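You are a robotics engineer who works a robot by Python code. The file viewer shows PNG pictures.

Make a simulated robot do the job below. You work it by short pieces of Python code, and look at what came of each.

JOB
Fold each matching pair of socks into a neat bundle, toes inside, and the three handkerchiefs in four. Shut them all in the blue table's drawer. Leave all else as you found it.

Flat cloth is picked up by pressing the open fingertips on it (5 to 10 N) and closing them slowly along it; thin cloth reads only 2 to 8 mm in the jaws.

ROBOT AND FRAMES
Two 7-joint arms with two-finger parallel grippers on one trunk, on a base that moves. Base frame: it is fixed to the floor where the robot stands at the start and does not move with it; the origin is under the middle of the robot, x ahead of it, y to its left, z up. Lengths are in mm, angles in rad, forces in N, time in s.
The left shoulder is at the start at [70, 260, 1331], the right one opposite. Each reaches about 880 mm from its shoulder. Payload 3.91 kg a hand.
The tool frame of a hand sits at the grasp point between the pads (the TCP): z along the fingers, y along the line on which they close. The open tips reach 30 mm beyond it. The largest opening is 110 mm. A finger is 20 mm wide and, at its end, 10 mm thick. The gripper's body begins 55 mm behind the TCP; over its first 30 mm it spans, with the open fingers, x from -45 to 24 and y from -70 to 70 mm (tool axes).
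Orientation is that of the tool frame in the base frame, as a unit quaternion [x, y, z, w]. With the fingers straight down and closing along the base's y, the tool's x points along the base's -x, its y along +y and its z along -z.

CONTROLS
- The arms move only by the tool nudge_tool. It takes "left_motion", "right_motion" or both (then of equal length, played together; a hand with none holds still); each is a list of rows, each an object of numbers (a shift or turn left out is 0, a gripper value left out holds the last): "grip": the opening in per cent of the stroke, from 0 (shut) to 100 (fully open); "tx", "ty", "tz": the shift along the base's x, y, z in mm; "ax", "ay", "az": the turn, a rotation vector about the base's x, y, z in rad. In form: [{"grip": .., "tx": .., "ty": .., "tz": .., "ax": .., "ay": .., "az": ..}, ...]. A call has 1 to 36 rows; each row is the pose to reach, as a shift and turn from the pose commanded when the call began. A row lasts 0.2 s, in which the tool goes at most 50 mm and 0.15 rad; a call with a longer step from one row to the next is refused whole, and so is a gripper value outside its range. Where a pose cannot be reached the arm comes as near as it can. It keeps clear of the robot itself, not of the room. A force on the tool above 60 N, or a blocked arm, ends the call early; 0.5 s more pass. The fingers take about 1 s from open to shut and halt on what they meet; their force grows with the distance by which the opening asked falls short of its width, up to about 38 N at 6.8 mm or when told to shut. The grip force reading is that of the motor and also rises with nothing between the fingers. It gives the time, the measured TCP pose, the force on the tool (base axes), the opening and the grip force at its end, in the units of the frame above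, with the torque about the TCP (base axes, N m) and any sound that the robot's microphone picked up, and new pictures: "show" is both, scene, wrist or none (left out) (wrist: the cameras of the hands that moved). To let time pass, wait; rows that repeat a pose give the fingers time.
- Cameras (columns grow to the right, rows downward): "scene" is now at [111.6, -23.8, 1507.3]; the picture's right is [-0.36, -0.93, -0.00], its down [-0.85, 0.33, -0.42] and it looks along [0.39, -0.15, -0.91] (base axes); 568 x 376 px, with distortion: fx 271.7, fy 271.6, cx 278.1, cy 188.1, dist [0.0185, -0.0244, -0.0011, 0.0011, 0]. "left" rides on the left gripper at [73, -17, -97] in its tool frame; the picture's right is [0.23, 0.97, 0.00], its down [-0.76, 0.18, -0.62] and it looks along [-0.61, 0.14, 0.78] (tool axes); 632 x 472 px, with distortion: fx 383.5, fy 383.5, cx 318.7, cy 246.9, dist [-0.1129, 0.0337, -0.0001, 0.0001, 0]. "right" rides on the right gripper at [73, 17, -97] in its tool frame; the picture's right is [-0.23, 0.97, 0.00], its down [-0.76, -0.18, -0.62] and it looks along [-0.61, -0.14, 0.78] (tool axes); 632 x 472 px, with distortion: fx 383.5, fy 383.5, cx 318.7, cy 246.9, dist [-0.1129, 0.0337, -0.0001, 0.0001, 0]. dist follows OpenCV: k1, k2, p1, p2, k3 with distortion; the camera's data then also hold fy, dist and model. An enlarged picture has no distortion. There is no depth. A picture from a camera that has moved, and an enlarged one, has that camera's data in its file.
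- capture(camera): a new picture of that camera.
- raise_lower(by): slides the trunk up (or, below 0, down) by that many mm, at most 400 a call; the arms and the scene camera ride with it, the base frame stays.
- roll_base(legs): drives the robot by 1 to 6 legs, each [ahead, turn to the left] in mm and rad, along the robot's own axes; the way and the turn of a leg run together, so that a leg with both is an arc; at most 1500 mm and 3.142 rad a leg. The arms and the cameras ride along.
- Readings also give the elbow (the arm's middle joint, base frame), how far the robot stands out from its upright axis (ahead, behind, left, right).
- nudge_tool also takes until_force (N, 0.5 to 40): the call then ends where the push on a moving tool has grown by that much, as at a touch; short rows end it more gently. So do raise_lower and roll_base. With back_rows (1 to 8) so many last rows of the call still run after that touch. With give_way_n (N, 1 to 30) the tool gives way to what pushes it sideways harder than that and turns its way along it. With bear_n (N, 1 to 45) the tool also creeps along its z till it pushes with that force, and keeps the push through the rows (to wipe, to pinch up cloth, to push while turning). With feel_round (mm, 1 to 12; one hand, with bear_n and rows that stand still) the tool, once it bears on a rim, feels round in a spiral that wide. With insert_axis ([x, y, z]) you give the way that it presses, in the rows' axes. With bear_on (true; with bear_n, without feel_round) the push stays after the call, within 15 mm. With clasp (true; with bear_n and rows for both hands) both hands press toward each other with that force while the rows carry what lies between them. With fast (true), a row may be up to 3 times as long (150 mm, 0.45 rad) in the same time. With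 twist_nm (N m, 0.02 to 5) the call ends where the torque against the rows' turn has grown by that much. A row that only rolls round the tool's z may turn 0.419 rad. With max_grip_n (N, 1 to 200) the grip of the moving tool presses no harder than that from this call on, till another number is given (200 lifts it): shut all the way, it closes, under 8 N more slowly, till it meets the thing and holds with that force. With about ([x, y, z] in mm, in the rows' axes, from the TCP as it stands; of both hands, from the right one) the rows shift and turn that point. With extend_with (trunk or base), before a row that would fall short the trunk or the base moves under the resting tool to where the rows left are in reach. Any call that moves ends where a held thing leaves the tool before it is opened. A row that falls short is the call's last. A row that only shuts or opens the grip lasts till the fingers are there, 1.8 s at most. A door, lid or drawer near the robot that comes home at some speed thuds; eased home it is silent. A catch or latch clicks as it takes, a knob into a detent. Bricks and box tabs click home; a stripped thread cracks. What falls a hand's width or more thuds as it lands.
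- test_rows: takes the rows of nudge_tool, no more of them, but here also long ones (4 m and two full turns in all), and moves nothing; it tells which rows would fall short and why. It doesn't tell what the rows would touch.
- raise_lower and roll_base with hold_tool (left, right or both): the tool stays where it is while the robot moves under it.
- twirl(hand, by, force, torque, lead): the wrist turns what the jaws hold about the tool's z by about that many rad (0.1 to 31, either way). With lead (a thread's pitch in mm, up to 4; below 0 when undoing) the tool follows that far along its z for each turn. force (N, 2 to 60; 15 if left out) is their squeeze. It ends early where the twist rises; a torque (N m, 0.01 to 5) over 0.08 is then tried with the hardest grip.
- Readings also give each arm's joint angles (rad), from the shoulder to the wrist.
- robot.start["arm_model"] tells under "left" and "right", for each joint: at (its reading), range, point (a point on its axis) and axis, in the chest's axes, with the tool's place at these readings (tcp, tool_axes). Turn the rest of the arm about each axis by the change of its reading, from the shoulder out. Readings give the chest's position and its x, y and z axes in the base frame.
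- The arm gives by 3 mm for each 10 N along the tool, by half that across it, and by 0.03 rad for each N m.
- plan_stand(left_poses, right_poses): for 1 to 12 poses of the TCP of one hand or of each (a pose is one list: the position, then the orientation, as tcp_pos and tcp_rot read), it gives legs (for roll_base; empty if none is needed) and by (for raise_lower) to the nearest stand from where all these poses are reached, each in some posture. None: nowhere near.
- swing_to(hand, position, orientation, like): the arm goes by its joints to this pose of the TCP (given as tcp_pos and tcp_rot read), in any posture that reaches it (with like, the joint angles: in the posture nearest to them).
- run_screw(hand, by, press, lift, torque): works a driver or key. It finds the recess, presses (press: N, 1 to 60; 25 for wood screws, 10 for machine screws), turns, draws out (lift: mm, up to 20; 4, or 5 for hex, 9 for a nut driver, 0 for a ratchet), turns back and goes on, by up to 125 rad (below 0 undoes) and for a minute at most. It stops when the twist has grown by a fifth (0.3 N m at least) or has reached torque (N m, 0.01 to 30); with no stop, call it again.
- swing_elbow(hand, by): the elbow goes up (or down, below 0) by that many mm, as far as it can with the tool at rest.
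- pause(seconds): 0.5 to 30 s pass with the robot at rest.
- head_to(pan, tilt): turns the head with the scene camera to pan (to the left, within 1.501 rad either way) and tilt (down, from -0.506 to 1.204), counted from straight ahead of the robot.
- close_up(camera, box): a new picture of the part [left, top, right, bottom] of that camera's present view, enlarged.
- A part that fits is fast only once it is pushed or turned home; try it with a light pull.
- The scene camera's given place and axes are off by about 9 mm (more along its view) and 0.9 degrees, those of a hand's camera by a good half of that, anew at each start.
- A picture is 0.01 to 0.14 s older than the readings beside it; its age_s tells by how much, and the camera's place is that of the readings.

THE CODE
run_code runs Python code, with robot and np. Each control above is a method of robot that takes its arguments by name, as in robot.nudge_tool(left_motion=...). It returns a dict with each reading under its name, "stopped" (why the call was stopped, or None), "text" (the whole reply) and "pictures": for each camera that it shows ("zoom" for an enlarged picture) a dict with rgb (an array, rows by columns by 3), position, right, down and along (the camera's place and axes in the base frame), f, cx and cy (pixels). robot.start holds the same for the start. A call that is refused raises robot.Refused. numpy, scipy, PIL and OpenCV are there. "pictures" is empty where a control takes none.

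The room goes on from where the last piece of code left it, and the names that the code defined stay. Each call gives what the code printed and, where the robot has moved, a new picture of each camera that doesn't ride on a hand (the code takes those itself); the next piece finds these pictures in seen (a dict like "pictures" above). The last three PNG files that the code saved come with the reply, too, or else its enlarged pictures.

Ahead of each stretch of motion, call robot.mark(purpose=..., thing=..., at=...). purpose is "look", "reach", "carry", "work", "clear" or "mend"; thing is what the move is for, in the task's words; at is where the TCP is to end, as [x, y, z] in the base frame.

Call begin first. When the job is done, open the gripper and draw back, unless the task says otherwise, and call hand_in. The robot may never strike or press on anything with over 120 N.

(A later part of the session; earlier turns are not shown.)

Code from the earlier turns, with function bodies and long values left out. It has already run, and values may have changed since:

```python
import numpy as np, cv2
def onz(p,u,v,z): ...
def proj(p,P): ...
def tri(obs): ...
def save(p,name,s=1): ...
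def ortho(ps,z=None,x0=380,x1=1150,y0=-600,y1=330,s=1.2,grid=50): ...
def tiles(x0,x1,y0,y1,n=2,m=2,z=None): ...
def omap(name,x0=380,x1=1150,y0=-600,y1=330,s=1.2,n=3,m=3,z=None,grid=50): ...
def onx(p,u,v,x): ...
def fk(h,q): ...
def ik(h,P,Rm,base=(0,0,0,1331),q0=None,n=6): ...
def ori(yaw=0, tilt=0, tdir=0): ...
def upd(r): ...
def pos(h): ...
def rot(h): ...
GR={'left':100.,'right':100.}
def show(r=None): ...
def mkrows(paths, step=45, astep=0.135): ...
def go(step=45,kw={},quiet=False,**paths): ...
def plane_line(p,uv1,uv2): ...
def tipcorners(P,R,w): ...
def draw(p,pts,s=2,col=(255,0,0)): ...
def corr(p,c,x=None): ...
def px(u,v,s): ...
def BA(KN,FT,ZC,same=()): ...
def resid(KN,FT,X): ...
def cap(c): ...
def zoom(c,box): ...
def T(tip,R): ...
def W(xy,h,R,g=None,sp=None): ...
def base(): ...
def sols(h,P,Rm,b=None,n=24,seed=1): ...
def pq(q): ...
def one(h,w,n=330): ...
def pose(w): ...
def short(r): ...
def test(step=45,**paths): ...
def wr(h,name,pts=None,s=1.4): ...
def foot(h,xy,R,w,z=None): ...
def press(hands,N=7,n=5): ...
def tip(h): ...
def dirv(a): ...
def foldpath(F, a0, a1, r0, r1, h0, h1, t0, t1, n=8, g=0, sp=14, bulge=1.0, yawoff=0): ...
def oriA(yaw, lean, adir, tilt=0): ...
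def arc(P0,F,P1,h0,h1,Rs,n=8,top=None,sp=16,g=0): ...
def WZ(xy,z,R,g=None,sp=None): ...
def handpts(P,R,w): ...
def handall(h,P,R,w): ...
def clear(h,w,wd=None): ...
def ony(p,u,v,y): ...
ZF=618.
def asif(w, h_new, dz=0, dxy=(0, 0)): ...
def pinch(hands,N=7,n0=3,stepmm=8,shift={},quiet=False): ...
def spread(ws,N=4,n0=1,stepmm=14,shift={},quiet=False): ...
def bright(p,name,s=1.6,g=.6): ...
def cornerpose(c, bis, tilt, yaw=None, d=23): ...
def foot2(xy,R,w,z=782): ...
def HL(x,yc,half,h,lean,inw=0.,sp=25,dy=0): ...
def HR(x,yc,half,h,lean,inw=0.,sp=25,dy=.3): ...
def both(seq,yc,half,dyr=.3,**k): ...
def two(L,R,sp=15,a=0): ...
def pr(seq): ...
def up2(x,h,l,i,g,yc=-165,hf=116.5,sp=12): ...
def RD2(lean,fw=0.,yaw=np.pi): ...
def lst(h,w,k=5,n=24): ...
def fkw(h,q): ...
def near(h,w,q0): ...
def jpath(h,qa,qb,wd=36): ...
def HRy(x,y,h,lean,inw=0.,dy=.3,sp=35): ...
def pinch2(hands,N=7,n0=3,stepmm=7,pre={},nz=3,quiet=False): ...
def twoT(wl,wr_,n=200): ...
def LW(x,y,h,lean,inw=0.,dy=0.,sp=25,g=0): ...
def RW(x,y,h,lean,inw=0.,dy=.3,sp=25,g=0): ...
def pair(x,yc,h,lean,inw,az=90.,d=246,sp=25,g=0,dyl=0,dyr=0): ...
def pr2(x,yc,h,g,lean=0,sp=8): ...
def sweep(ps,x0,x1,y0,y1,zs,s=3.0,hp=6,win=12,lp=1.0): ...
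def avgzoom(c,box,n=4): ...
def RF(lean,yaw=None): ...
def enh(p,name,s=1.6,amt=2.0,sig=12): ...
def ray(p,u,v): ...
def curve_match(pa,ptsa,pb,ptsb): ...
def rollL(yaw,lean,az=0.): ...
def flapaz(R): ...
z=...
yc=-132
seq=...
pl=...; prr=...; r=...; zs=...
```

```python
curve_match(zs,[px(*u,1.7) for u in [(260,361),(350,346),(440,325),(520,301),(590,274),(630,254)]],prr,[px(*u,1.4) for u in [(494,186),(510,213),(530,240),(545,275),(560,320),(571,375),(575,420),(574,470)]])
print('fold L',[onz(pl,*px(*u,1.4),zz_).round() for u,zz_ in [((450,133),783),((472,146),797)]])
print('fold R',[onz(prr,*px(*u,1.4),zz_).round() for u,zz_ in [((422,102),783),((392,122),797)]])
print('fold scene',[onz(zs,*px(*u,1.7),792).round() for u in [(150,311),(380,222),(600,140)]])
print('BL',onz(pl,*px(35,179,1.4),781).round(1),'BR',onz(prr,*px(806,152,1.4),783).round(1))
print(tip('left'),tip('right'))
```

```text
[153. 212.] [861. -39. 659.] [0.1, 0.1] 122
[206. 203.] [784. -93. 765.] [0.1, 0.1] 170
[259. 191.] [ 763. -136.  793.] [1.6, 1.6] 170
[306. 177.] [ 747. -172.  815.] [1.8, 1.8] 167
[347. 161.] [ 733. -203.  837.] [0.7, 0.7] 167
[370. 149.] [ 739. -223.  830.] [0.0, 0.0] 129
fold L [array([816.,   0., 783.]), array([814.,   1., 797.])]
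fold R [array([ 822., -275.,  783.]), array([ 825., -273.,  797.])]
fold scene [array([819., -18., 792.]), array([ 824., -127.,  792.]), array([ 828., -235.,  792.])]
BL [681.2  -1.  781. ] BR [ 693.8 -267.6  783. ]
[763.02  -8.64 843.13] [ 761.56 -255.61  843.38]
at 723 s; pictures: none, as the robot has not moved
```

```python
seq=[pair(745,yc,56,.75,.05,92,d=249,sp=10),pair(731,yc,44,.78,.05,94,d=250,sp=8)]
r=test(**pr(seq))
if 'every row' in r['text']:
    r=go(**pr(seq))
    prr=cap('right');bright(prr,'r.png',1.4,1.0)
    pl=cap('left');bright(pl,'l.png',1.4,1.0)
    zs=avgzoom('scene',[160,120,280,215],2); bright(zs,'s.png',1.7,0.9)
```

```text
6 rows: every row is in reach
left [700.4  -6.9 841.7] z [0.71, 0.0, -0.71] y [0.71, 0.05, 0.71] F [-0.4 -0.5  0.6] w 2.6 gf 5.9 q [0.7, 0.51, -1.73, 1.8, 0.64, -1.3, -0.39]
right [ 719.1 -260.2  842.1] z [0.7, 0.1, -0.71] y [-0.71, -0.05, -0.7] F [ 0.5 -0.7 -0.4] w 2.0 gf 6.1 q [1.25, 0.3, -2.28, 1.73, -0.2, -1.09, 0.78]
base [202.8, -124.4, -0.052] chest [201.6, -127.7, 1330.6] t 724.7
at 725 s; pictures: scene, r.png, l.png, s.png
```

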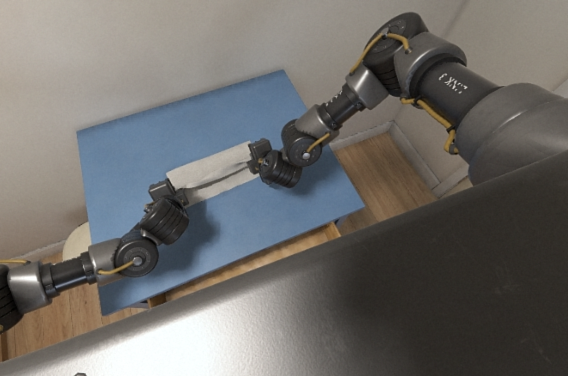

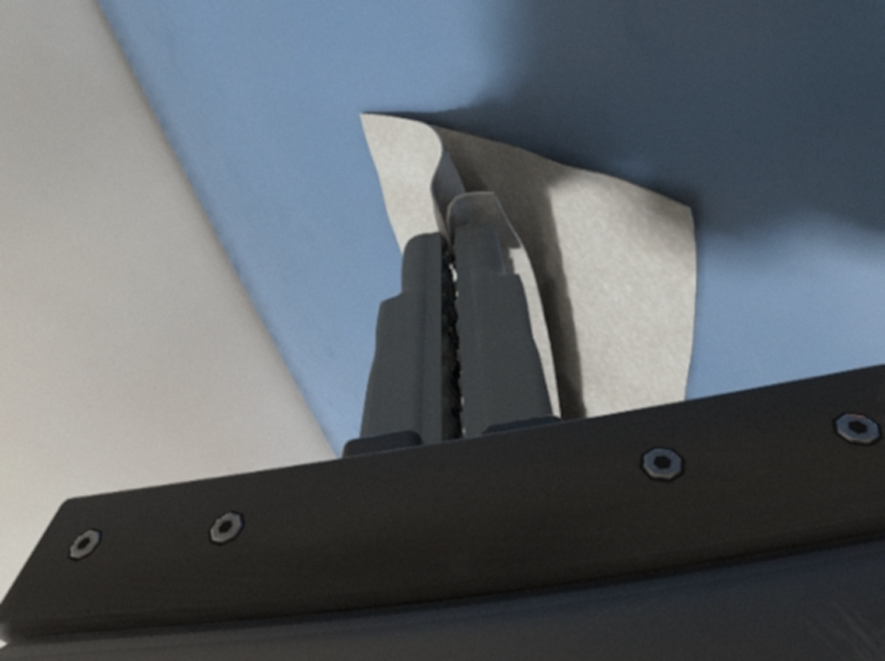

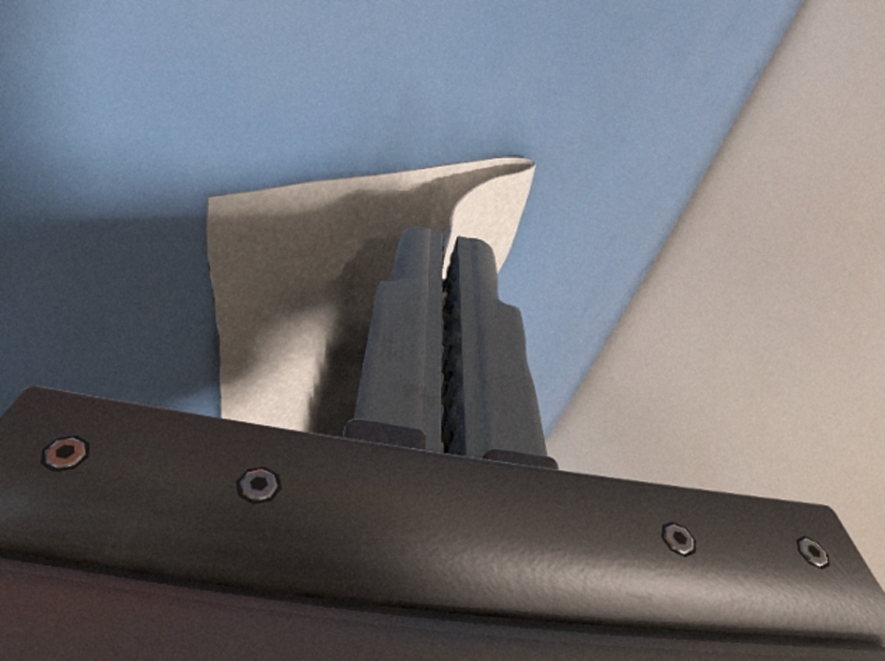

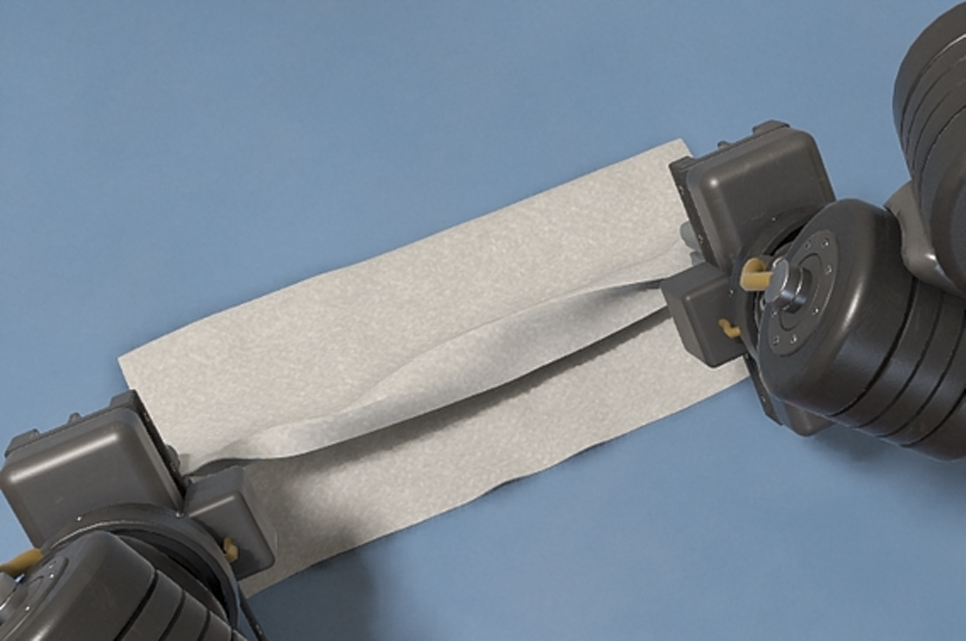

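```python
def pair2(x,yc,h,ll,lr,az=94,d=250,sp=10,g=0,inw=.05): return (pair(x,yc,h,ll,inw,az,d,sp,g)[0],pair(x,yc,h,lr,inw,az,d,sp,g)[1])
for ll,lr in [(.1,-.2),(.1,-.05),(.2,0)]:
    seq=[pair2(731,yc,40,.45,.3),pair2(730,yc,34,ll,lr)]
    r=test(**pr(seq+[pair2(730,yc,12,ll,lr)]))
    if 'every row' in r['text']: break
if 'every row' in r['text']:
    print(ll,lr)
    r=go(**pr(seq))
    prr=cap('right');bright(prr,'r.png',1.4,1.0)
    pl=cap('left');bright(pl,'l.png',1.4,1.0)
    zs=avgzoom('scene',[160,120,280,215],2); bright(zs,'s.png',1.7,0.9)
```

```text
11 rows: every row is in reach
0.1 -0.2
left [718.7  -6.  840.7] z [0.1, -0.05, -0.99] y [0.99, 0.07, 0.1] F [-0.8 -0.4  0.3] w 2.6 gf 6.1 q [0.25, -0.12, -0.07, 1.58, -0.41, -1.74, -0.96]
right [ 744.3 -256.9  840.7] z [-0.21, 0.04, -0.98] y [-0.98, -0.07, 0.21] F [ 0.8  0.1 -0.5] w 2.0 gf 6.1 q [1.26, -0.01, -1.94, 0.76, -1.22, 0.21, 0.7]
base [202.8, -124.4, -0.052] chest [201.6, -127.2, 1331.9] t 726.8
at 727 s; pictures: scene, r.png, l.png, s.png
```

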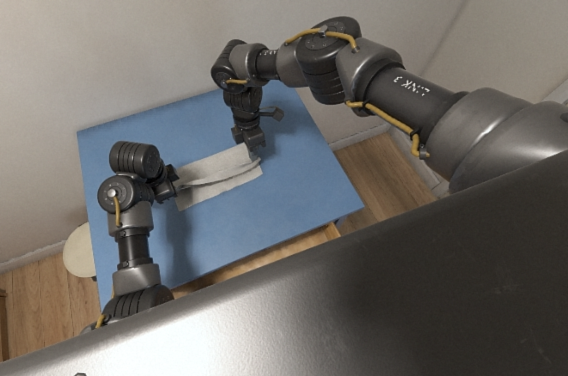

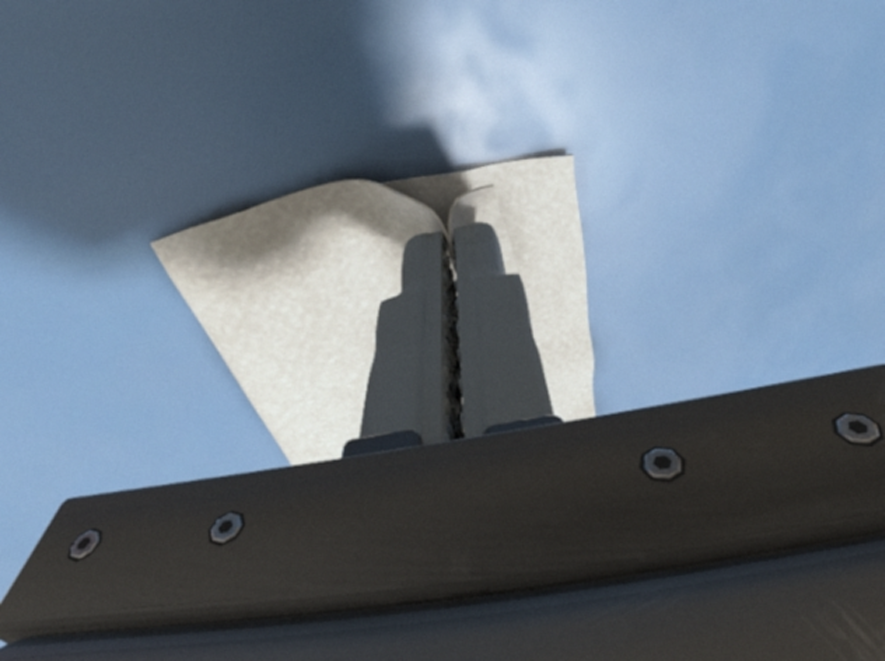

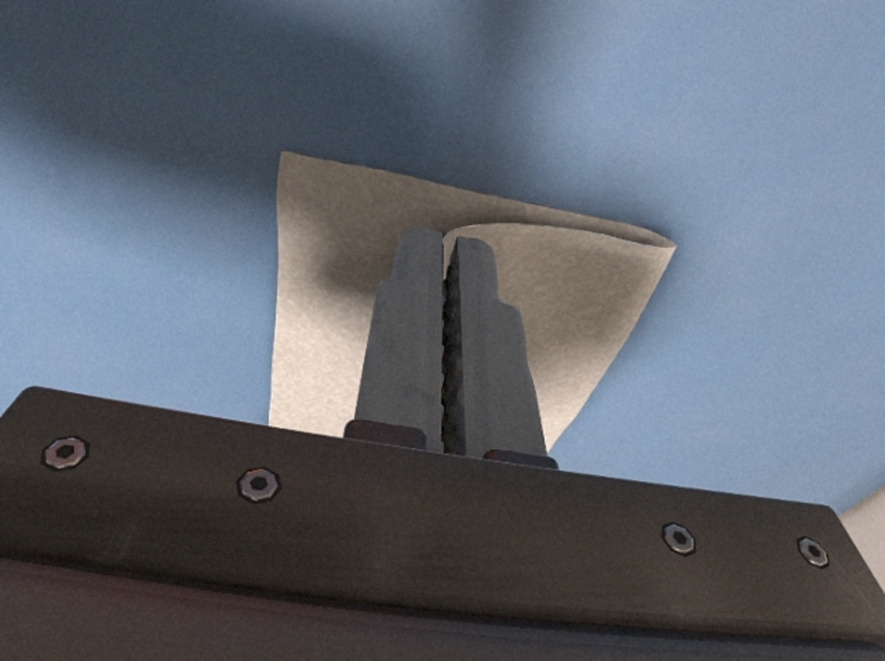

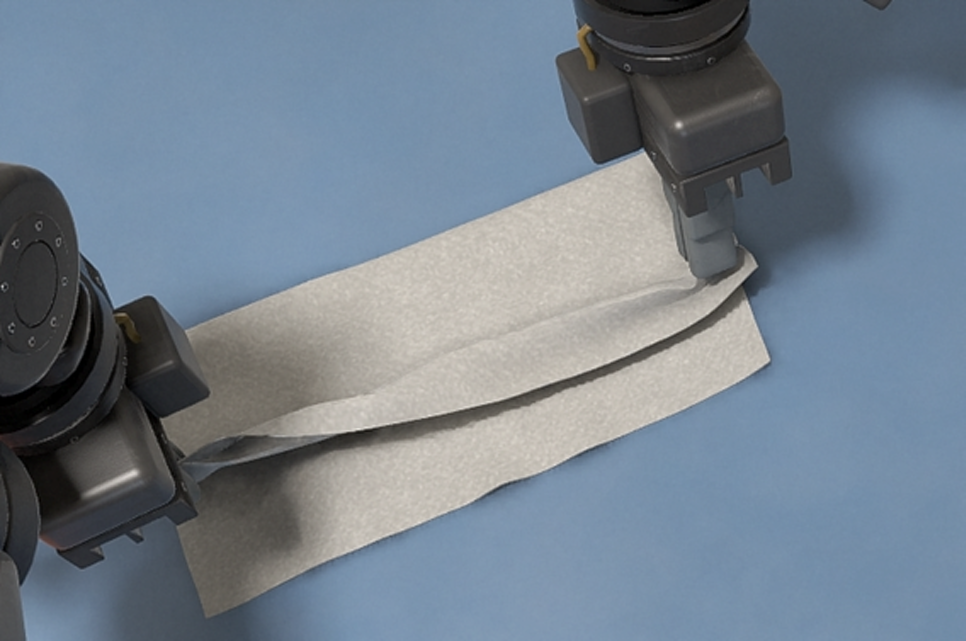

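```python
print('BL',onz(pl,*px(282,151,1.4),781).round(1),'BR',onz(prr,*px(573,155,1.4),783).round(1))
print('fold L',onz(pl,*px(675,246,1.4),785).round(1),'fold R',onz(prr,*px(150,243,1.4),784).round(1))
for zz_ in (795,805): print(zz_,[onz(zs,*px(*u,1.7),zz_).round() for u in [(350,432),(500,400),(650,346),(757,266)]])
print('bottom',[onz(zs,*px(*u,1.7),781).round() for u in [(206,617),(400,535),(600,443),(770,362)]])
print('top R corner',tri([(zs,*px(757,266,1.7)),(prr,*px(492,185,1.4))]))
print(tip('left'),tip('right'))
```

```text
BL [673.8  -0.1 781. ] BR [ 693.  -267.1  783. ]
fold L [804.8   2.3 785. ] fold R [ 820.8 -273.5  784. ]
795 [array([724., -84., 795.]), array([ 713., -149.,  795.]), array([ 712., -219.,  795.]), array([ 732., -278.,  795.])]
805 [array([718., -85., 805.]), array([ 707., -149.,  805.]), array([ 707., -218.,  805.]), array([ 726., -276.,  805.])]
bottom [array([671.,  -2., 781.]), array([675., -88., 781.]), array([ 683., -183.,  781.]), array([ 691., -267.,  781.])]
top R corner (array([ 725.18, -275.5 ,  807.78]), [0.5, 0.5])
[721.84  -7.46 810.9 ] [ 738.06 -255.79  811.38]
at 727 s; pictures: none, as the robot has not moved
```

```python
yc=-129
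seq=[pair2(729,yc,20,.1,-.12,d=248,sp=8),pair2(728,yc,11,.1,-.05,d=248,sp=6),pair2(724,yc,11,.11,-.02,d=248,sp=6,g=9),pair2(718,yc,11.5,.12,0,d=248,sp=6,g=18),pair2(672,yc,11.5,.2,0,d=248,sp=10,g=20),pair2(660,yc,60,.3,.05,d=250,sp=25,g=26)]
r=test(**pr(seq))
if 'every row' in r['text']:
    r=go(**pr(seq[:2]),quiet=True)
    robot.mark(purpose='clear',thing='white handkerchief',at=[660,yc,865])
    r=go(**pr(seq[2:]))
    prr=cap('right');bright(prr,'r.png',1.4,1.0)
    pl=cap('left');bright(pl,'l.png',1.4,1.0)
    zs=avgzoom('scene',[160,120,280,215],2); bright(zs,'s.png',1.7,0.9)
```

```text
15 rows: every row is in reach
left [642.4  -3.9 865.2] z [0.3, -0.03, -0.95] y [0.95, 0.07, 0.29] F [-0.5 -0.7  0.1] w 26.5 gf 0.0 q [0.02, 0.01, -0.26, 1.97, -0.41, -1.7, -0.79]
right [ 667.7 -255.4  866.9] z [0.04, 0.05, -1.0] y [-1.0, -0.07, -0.05] F [ 0.4 -0.1 -0.6] w 27.0 gf 0.0 q [1.27, 0.28, -1.84, 1.61, -1.16, -0.33, 1.17]
base [202.8, -124.4, -0.052] chest [201.8, -128.0, 1330.8] t 731.2
at 731 s; pictures: scene, r.png, l.png, s.png
```

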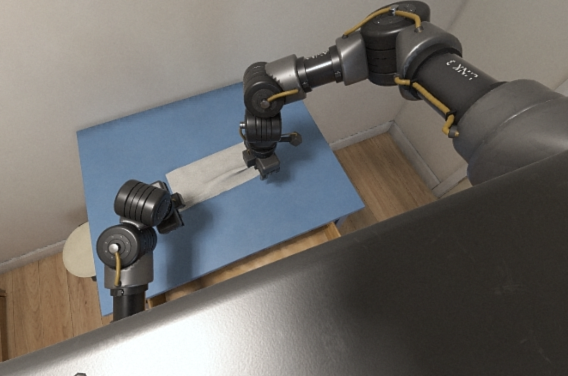

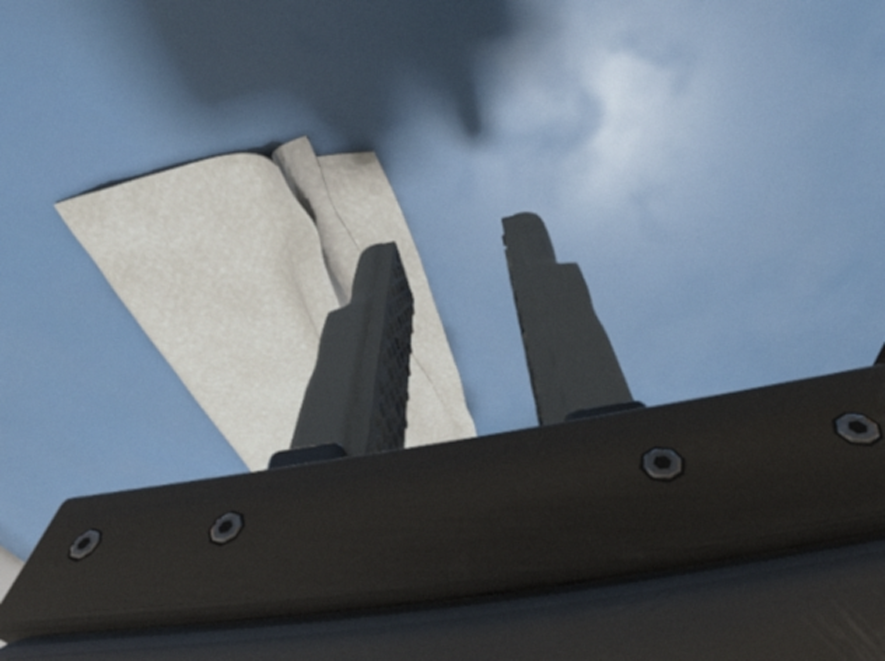

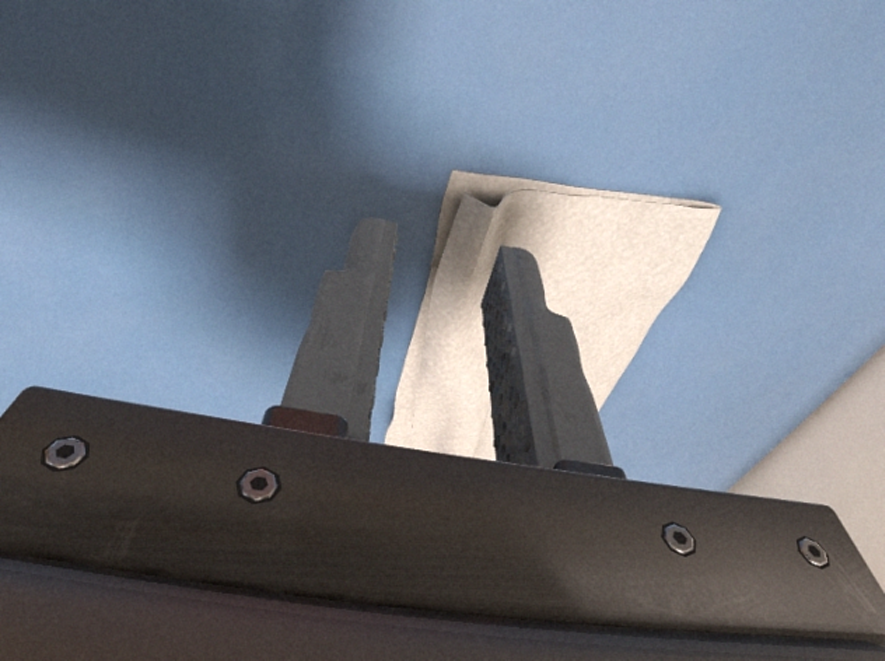

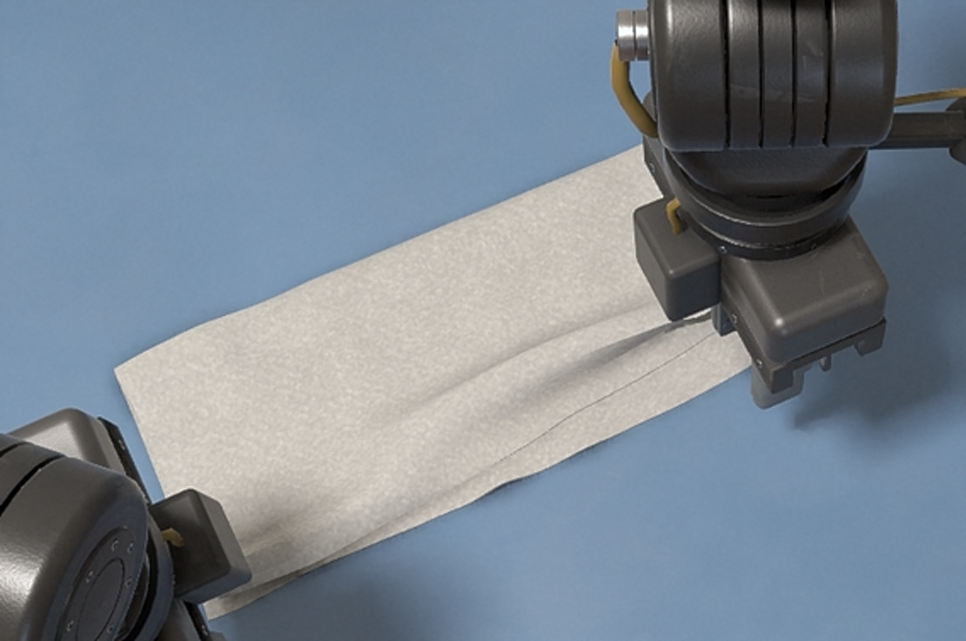

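```python
zr=avgzoom('right',[150,70,310,190],4); bright(zr,'r.png',1.6,1.3)
zl2=avgzoom('left',[290,100,430,205],4); bright(zl2,'l.png',1.6,1.4)
save(ortho([zs],784,640,860,-300,30,2.8,25),'o.png')
```

```text
at 731 s; pictures: r.png, l.png, o.png
```

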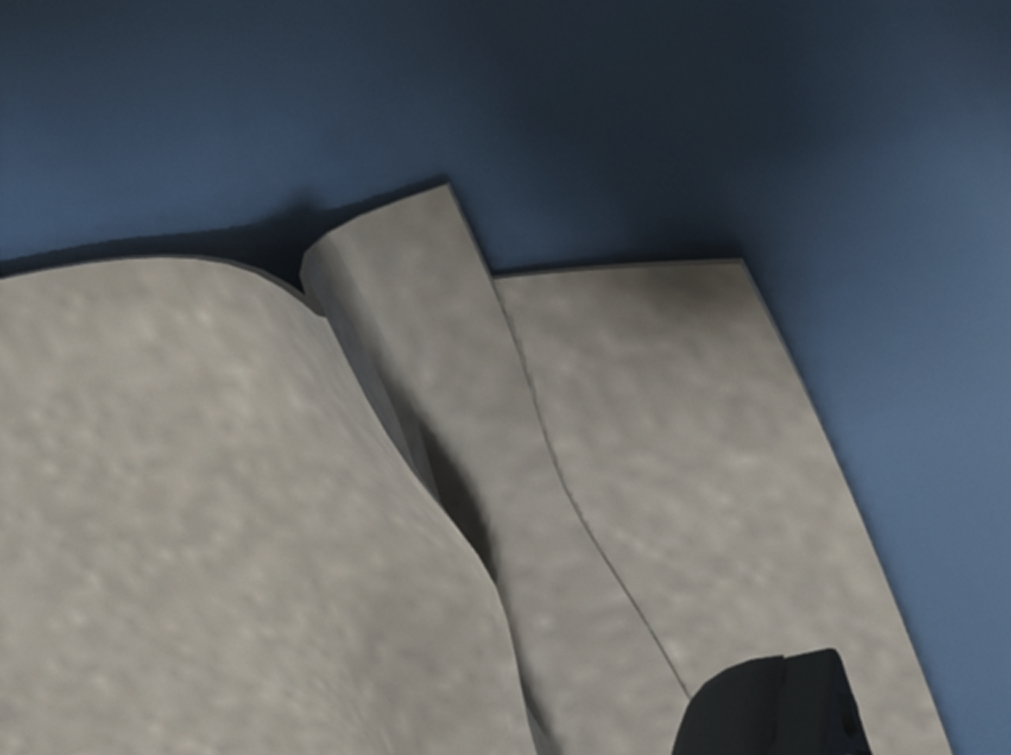

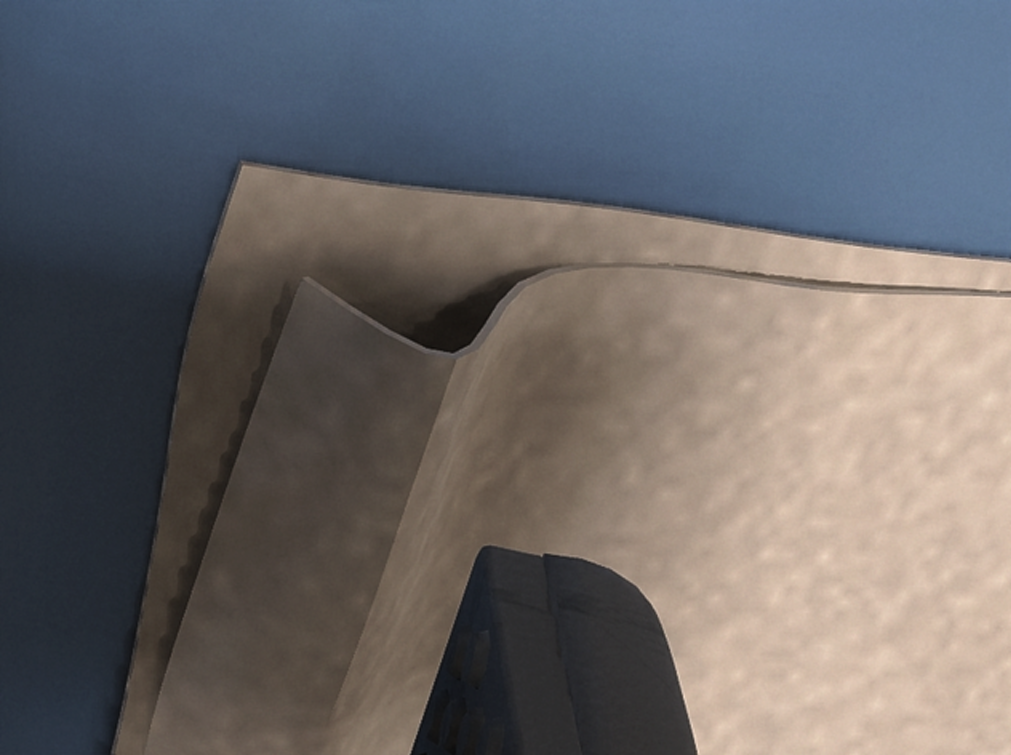

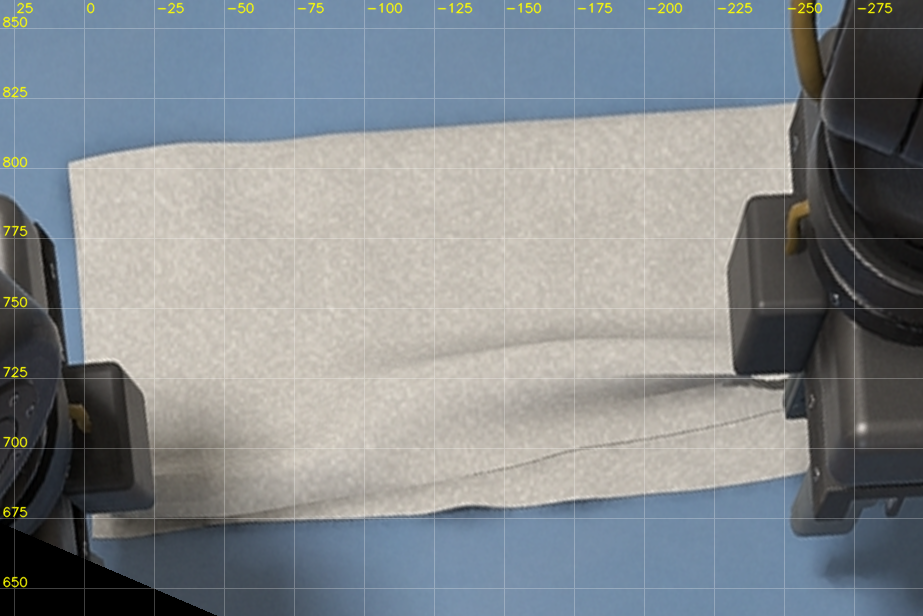

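```python
for nm,uv,zz_ in [('top corner',(448,183),782),('bottom corner',(743,259),782),('bottom edge x',(493,276),782),('hem base',(310,250),784),('ridge top',(326,317),797),('behind',(170,257),783),('hem edge in',(565,490),783),('ridge in',(495,580),795)]:
    print(nm,onz(zr,*px(*uv,1.6),zz_).round(1))
```

```text
top corner [ 717.5 -276.3  782. ]
bottom corner [ 696.3 -267.2  782. ]
bottom edge x [ 716.4 -268.8  782. ]
hem base [ 729.3 -273.6  784. ]
ridge top [ 724.6 -273.   797. ]
behind [ 741.  -274.3  783. ]
hem edge in [ 715.9 -250.5  783. ]
ridge in [ 719.8 -249.3  795. ]
at 731 s; pictures: none, as the robot has not moved
```

```python
Rs=oriA(np.pi/2+.03,0.0,0,0.02)
Rp=[W([715,-266],32,Rs,26,25),W([727,-266],11,Rs,26,10),W([736,-266],8,Rs,26,5),W([737,-266],5.5,Rs,26,5)]
r=test(right=Rp)
if 'every row' in r['text']:
    robot.mark(purpose='work',thing='white handkerchief (smooth the edge)',at=[725,-266,812])
    r=go(right=Rp,quiet=True)
    ws=[26,26,26,32,38,44,49,49]
    rows=[dict(tx=float(-(w-26)/2),grip=w/1.1) for w in ws]
    r=upd(robot.nudge_tool(right_motion=rows,bear_n=3));GR['right']=49/1.1;show(r)
    prr=cap('right');bright(prr,'r.png',1.4,1.0)
```

```text
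9 rows: every row is in reach
left [642.3  -3.8 865.1] z [0.3, -0.03, -0.95] y [0.95, 0.07, 0.29] F [-0.6 -0.7  0.3] w 26.5 gf 0.0 q [0.02, 0.01, -0.27, 1.97, -0.41, -1.7, -0.79]
right [ 725.  -266.4  812.4] z [0.0, 0.02, -1.0] y [-1.0, -0.03, -0.0] F [ 1.  -0.2  0.6] w 49.0 gf 0.0 q [1.22, 0.16, -1.9, 1.16, -1.06, -0.16, 0.92]
base [202.8, -124.4, -0.052] chest [201.4, -128.0, 1331.6] t 735.7
at 736 s; pictures: scene, r.png
```

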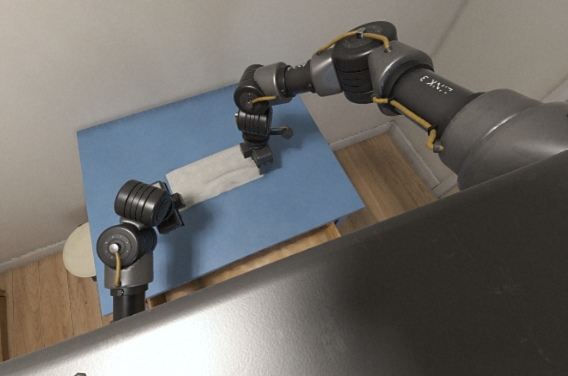

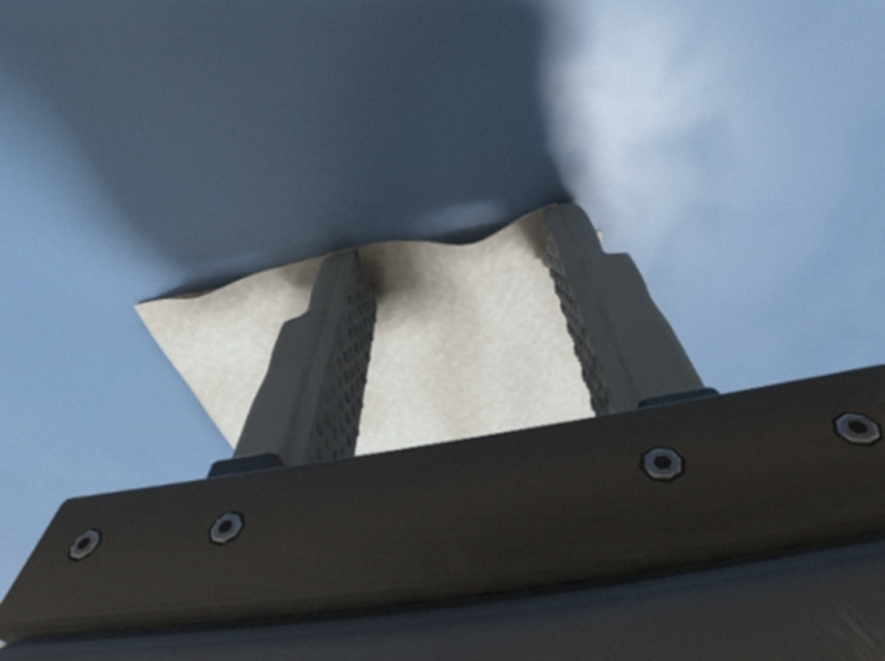

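```python
Rm=RD2(0,0.0,np.pi+.07)
Rp=[W([726,-262],30,oriA(np.pi/2+.1,0,0,.02),50,25),W([735,-200],52,oriA(np.pi/2+.85,0.03,0,0),62,25),W([746,-134],28,Rm,70,25)]
Lp=[W([632,15],85,oriA(-np.pi/2,.38,0,0.03),26),W([600,80],130,oriA(-1.45,.5,0,0),26),W([580,140],150,oriA(-1.35,.58,0,0),26)]
r=test(left=Lp+[Lp[-1]],right=Rp+[W([746,-134],2,Rm,70,8)])
if 'every row' in r['text']:
    robot.mark(purpose='reach',thing='white handkerchief (middle, for the second fold)',at=[746,-134,812])
    r=go(left=Lp,right=Rp)
    prr=cap('right');bright(prr,'r.png',1.4,1.0)
    zs=avgzoom('scene',[155,120,285,220],2); bright(zs,'s.png',1.7,0.9)
    save(ortho([zs],783,640,860,-300,30,2.8,25),'o.png')
```

```text
17 rows: every row is in reach
left [563.  140.6 952.1] z [0.55, 0.0, -0.83] y [0.81, 0.22, 0.54] F [-0.4 -0.9  0.3] w 26.5 gf 0.0 q [-0.35, 0.07, -0.01, 2.51, 0.15, -1.57, -1.4]
right [ 746.4 -133.2  835.4] z [0.0, 0.0, -1.0] y [0.07, -1.0, 0.0] F [ 1.  -0.3 -0.5] w 68.9 gf 0.0 q [1.31, -0.27, -2.19, 0.8, -1.0, 0.17, -0.5]
base [202.8, -124.4, -0.052] chest [201.6, -127.7, 1330.9] t 738.7
at 739 s; pictures: scene, r.png, s.png, o.png
```

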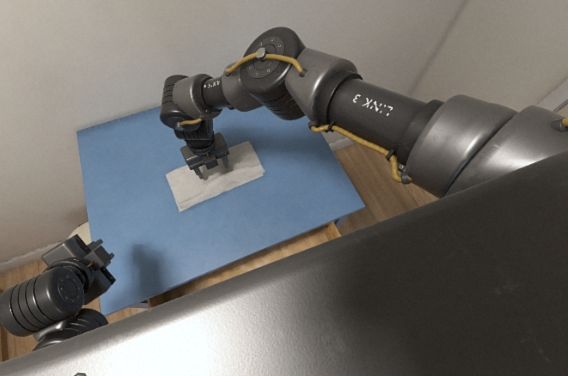

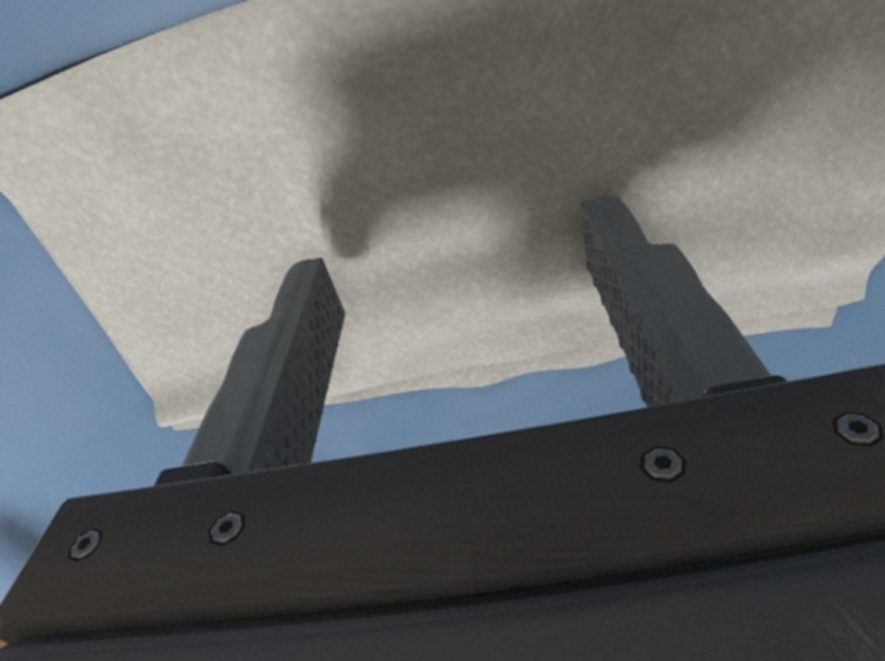

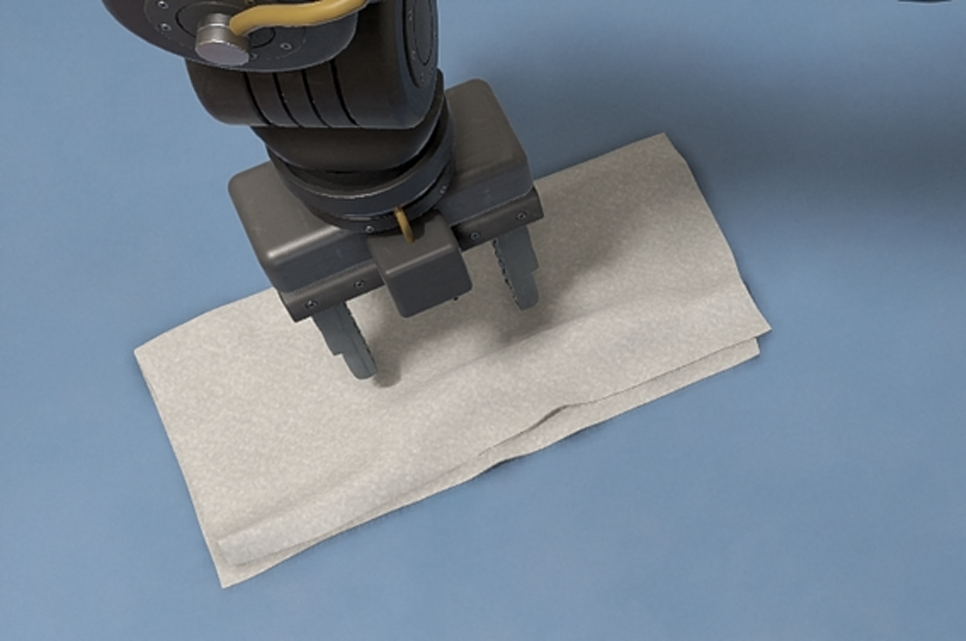

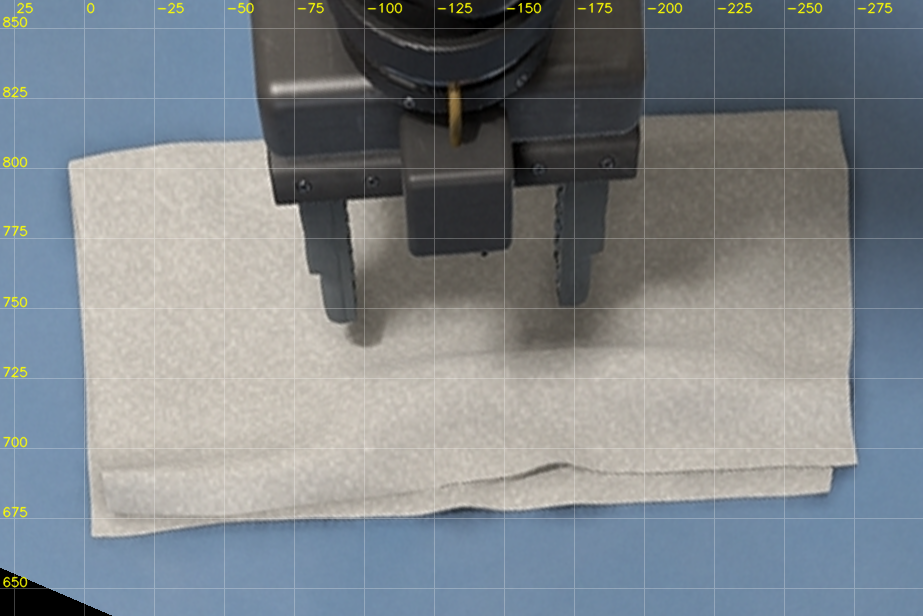

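```python
Rm=RD2(0,0.0,np.pi+.06)
r=go(right=[W([747,-137],8,Rm,70,10)],quiet=True)
r=pinch2(['right'],11,n0=4,stepmm=8)
prr=wr('right','r.png')
zs=avgzoom('scene',[155,120,285,220],2)
save(ortho([zs],783,640,860,-300,30,2.8,25),'o.png')
```

```text
left [562.2 140.2 952.6] z [0.55, 0.01, -0.83] y [0.81, 0.22, 0.54] F [-0.6 -0.5  0. ] w 26.5 gf 0.0 q [-0.35, 0.07, -0.01, 2.51, 0.14, -1.57, -1.39]
right [ 747.1 -137.2  811.9] z [-0.0, -0.01, -1.0] y [0.05, -1.0, 0.01] F [-1.  -1.9 11.8] w 2.4 gf 38.2 q [1.24, -0.31, -2.24, 0.65, -0.98, 0.22, -0.54]
base [202.8, -124.4, -0.052] chest [199.8, -128.0, 1331.0] t 745.8
right tip [ 746.98 -137.38  781.9 ] w 2.4 gf 38.2
at 746 s; pictures: scene, r.png, o.png
```

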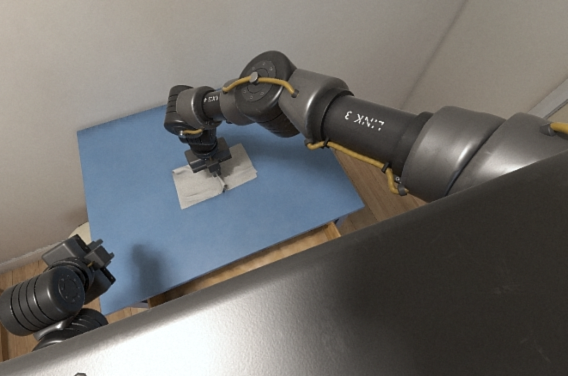

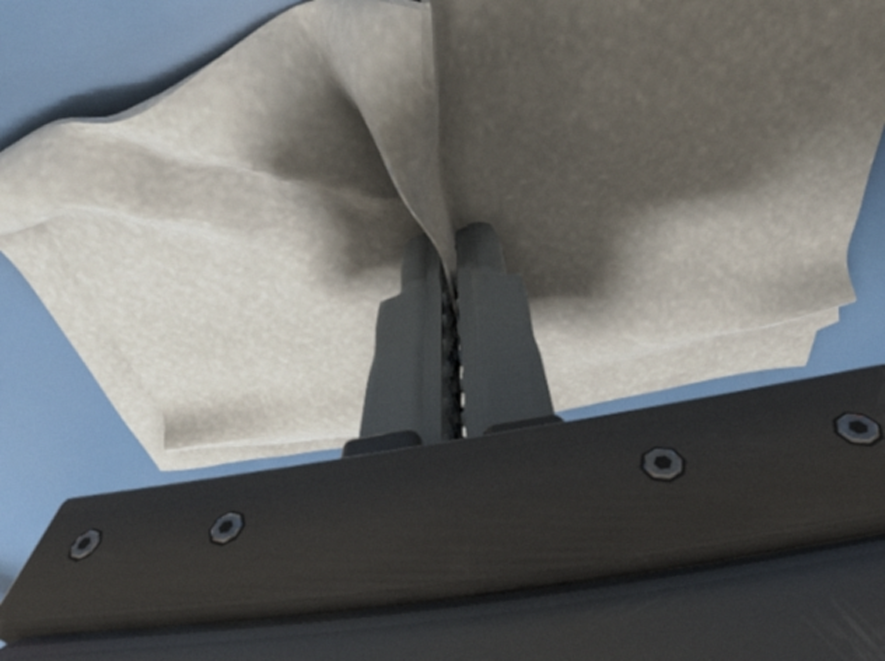

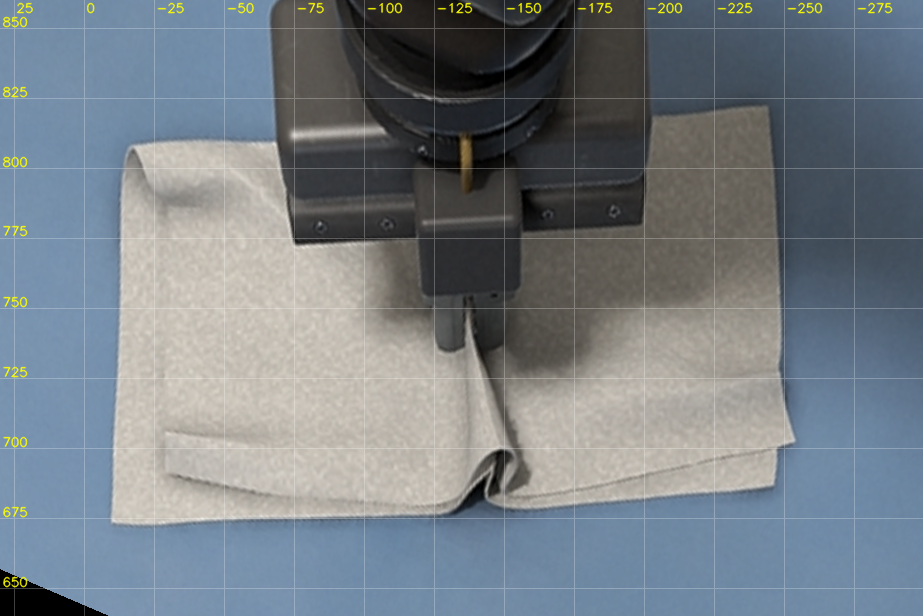

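```python
xq=368
car=[W([745,-138],60,RD2(0,0,np.pi+.05),0,14),W([725,-145],135,RD2(-.1,0,np.pi+.03),0,18),W([660,-170],155,RD2(-.2),0,30),W([520,-225],152,RD2(-.3),0,35),W([432,-275],138,RD2(-.3),0,35),WZ([xq+10,-330],830,RD2(-.2,.05),0,35),WZ([xq,-366],ZF+160,RD2(0),0,25)]
lay=[WZ([xq,-370],ZF+142,RD2(.04),0,12),WZ([xq,-360],ZF+118,RD2(.1),0,12),WZ([xq,-333],ZF+90,RD2(.22),0,14),WZ([xq,-292],ZF+54,RD2(.36),0,14),WZ([xq,-256],ZF+25,RD2(.45),0,14)]
r=test(right=car+lay)
print([min(clear('right',w,4).items(),key=lambda kv:kv[1]) for w in car[3:]+lay])
if 'every row' in r['text']:
    robot.mark(purpose='carry',thing='white handkerchief',at=[xq,-366,808])
    r=go(right=car)
    prr=cap('right');bright(prr,'r.png',1.4,0.7)
```

```text
44 rows: every row is in reach
[('top', 145), ('top', 137), ('top', 103), ('rside', 42), ('rside', 25), ('rside', 24), ('top', 37), ('top', 18), ('top', 18)]
left [563.3 140.  952.2] z [0.55, 0.01, -0.83] y [0.81, 0.22, 0.54] F [-0.9 -0.7  0.3] w 26.5 gf 0.0 q [-0.35, 0.07, -0.01, 2.51, 0.14, -1.57, -1.39]
right [ 437.1 -281.9  939.2] z [0.0, 0.3, -0.95] y [0.0, -0.95, -0.3] F [ 0.7 -0.3 -0.6] w 2.4 gf 37.9 q [1.58, 0.25, -2.55, 2.51, -0.43, -0.79, 0.06]
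base [202.8, -124.4, -0.052] chest [201.3, -128.4, 1330.8] t 750.6
at 752 s; pictures: scene, r.png
```

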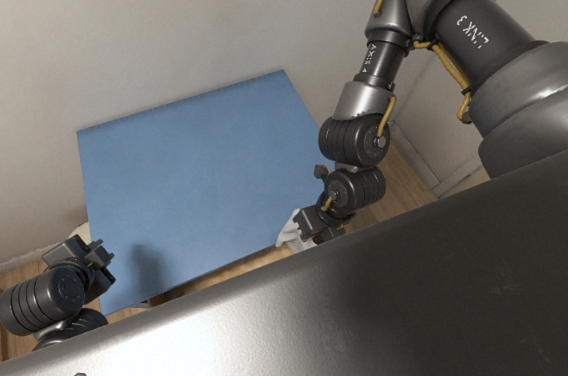

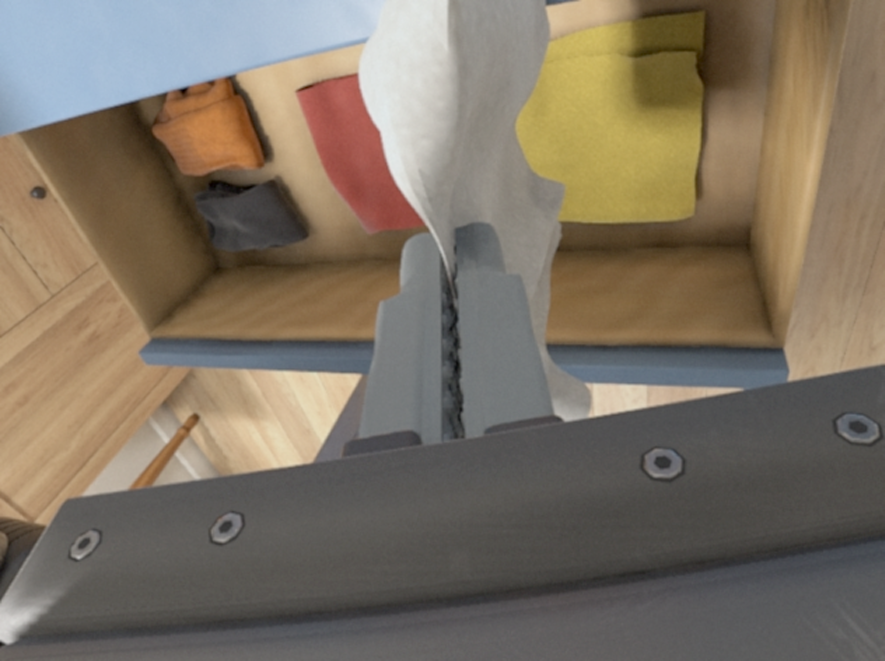

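```python
print(r['text'][:900])
print(tip('right'))
car2=[W([440,-272],122,RD2(-.3),0,25),WZ([xq+12,-330],812,RD2(-.2,.05),0,25),WZ([xq,-366],ZF+155,RD2(0),0,25)]
r=test(right=car2+lay)
```

```text
t: 750.6
left_tcp_pos: [563.3, 140.0, 952.2]
left_tcp_rot: [0.598, 0.748, 0.182, 0.223]
left_ft_force: [-0.9, -0.7, 0.3]
left_ft_torque: [0.14, -0.07, 0.06]
left_grip_width: 26.5
left_gripper_force: 0.0
left_joint angles: [-0.353, 0.07, -0.009, 2.508, 0.143, -1.573, -1.391]
left_elbow: [184.0, 159.0, 966.0]
right_tcp_pos: [437.1, -281.9, 939.2]
right_tcp_rot: [0.988, 0.0, 0.0, -0.151]
right_ft_force: [0.7, -0.3, -0.6]
right_ft_torque: [0.02, 0.07, 0.06]
right_grip_width: 2.4
right_gripper_force: 37.9
right_joint angles: [1.585, 0.251, -2.552, 2.512, -0.433, -0.785, 0.063]
right_elbow: [625.0, -487.0, 1310.0]
right hand out of reach, approached as far as the arm can: row 20 (row 20: joint 3, 4 at its end (1 is at the shoulder); short by 6.0 mm and 0.0 rad)
right joints allow a turn about the tool's z of: [2.967, -2.967]
trunk travel left (down, up): [-841.0, 99.0]
robot x, y, heading: [20
[ 437.1  -272.94  910.57]
25 rows: every row is in reach
at 752 s; pictures: scene
```

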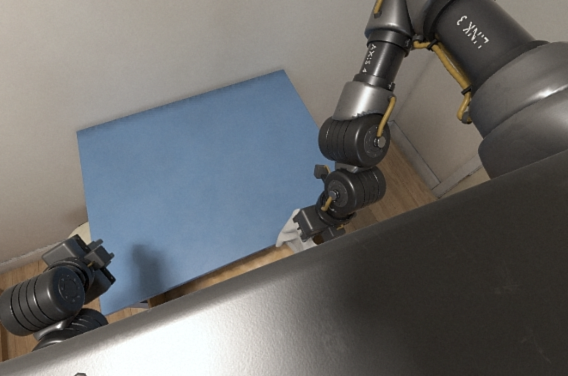

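```python
car2=[W([436,-280],120,RD2(-.3),0,20),WZ([xq+12,-330],812,RD2(-.2,.05),0,25),WZ([xq,-366],ZF+155,RD2(0),0,25)]
r=test(right=car2)
if 'every row' in r['text']:
    r=go(right=car2);print(tip('right'))
    prr=cap('right');bright(prr,'r.png',1.4,0.7)
```

```text
8 rows: every row is in reach
left [562.9 139.9 952. ] z [0.55, 0.01, -0.83] y [0.81, 0.22, 0.54] F [-0.9 -0.4 -0.1] w 26.5 gf 0.1 q [-0.35, 0.07, -0.01, 2.51, 0.14, -1.57, -1.39]
right [ 367.5 -365.9  802.1] z [-0.0, 0.0, -1.0] y [0.0, -1.0, -0.0] F [ 0.5 -0.6 -0.6] w 2.4 gf 37.7 q [0.97, 0.49, -2.26, 2.25, -1.07, -1.01, 0.06]
base [202.8, -124.4, -0.052] chest [200.9, -128.4, 1330.3] t 753.7
[ 367.5  -365.78  772.1 ]
at 755 s; pictures: scene, r.png
```

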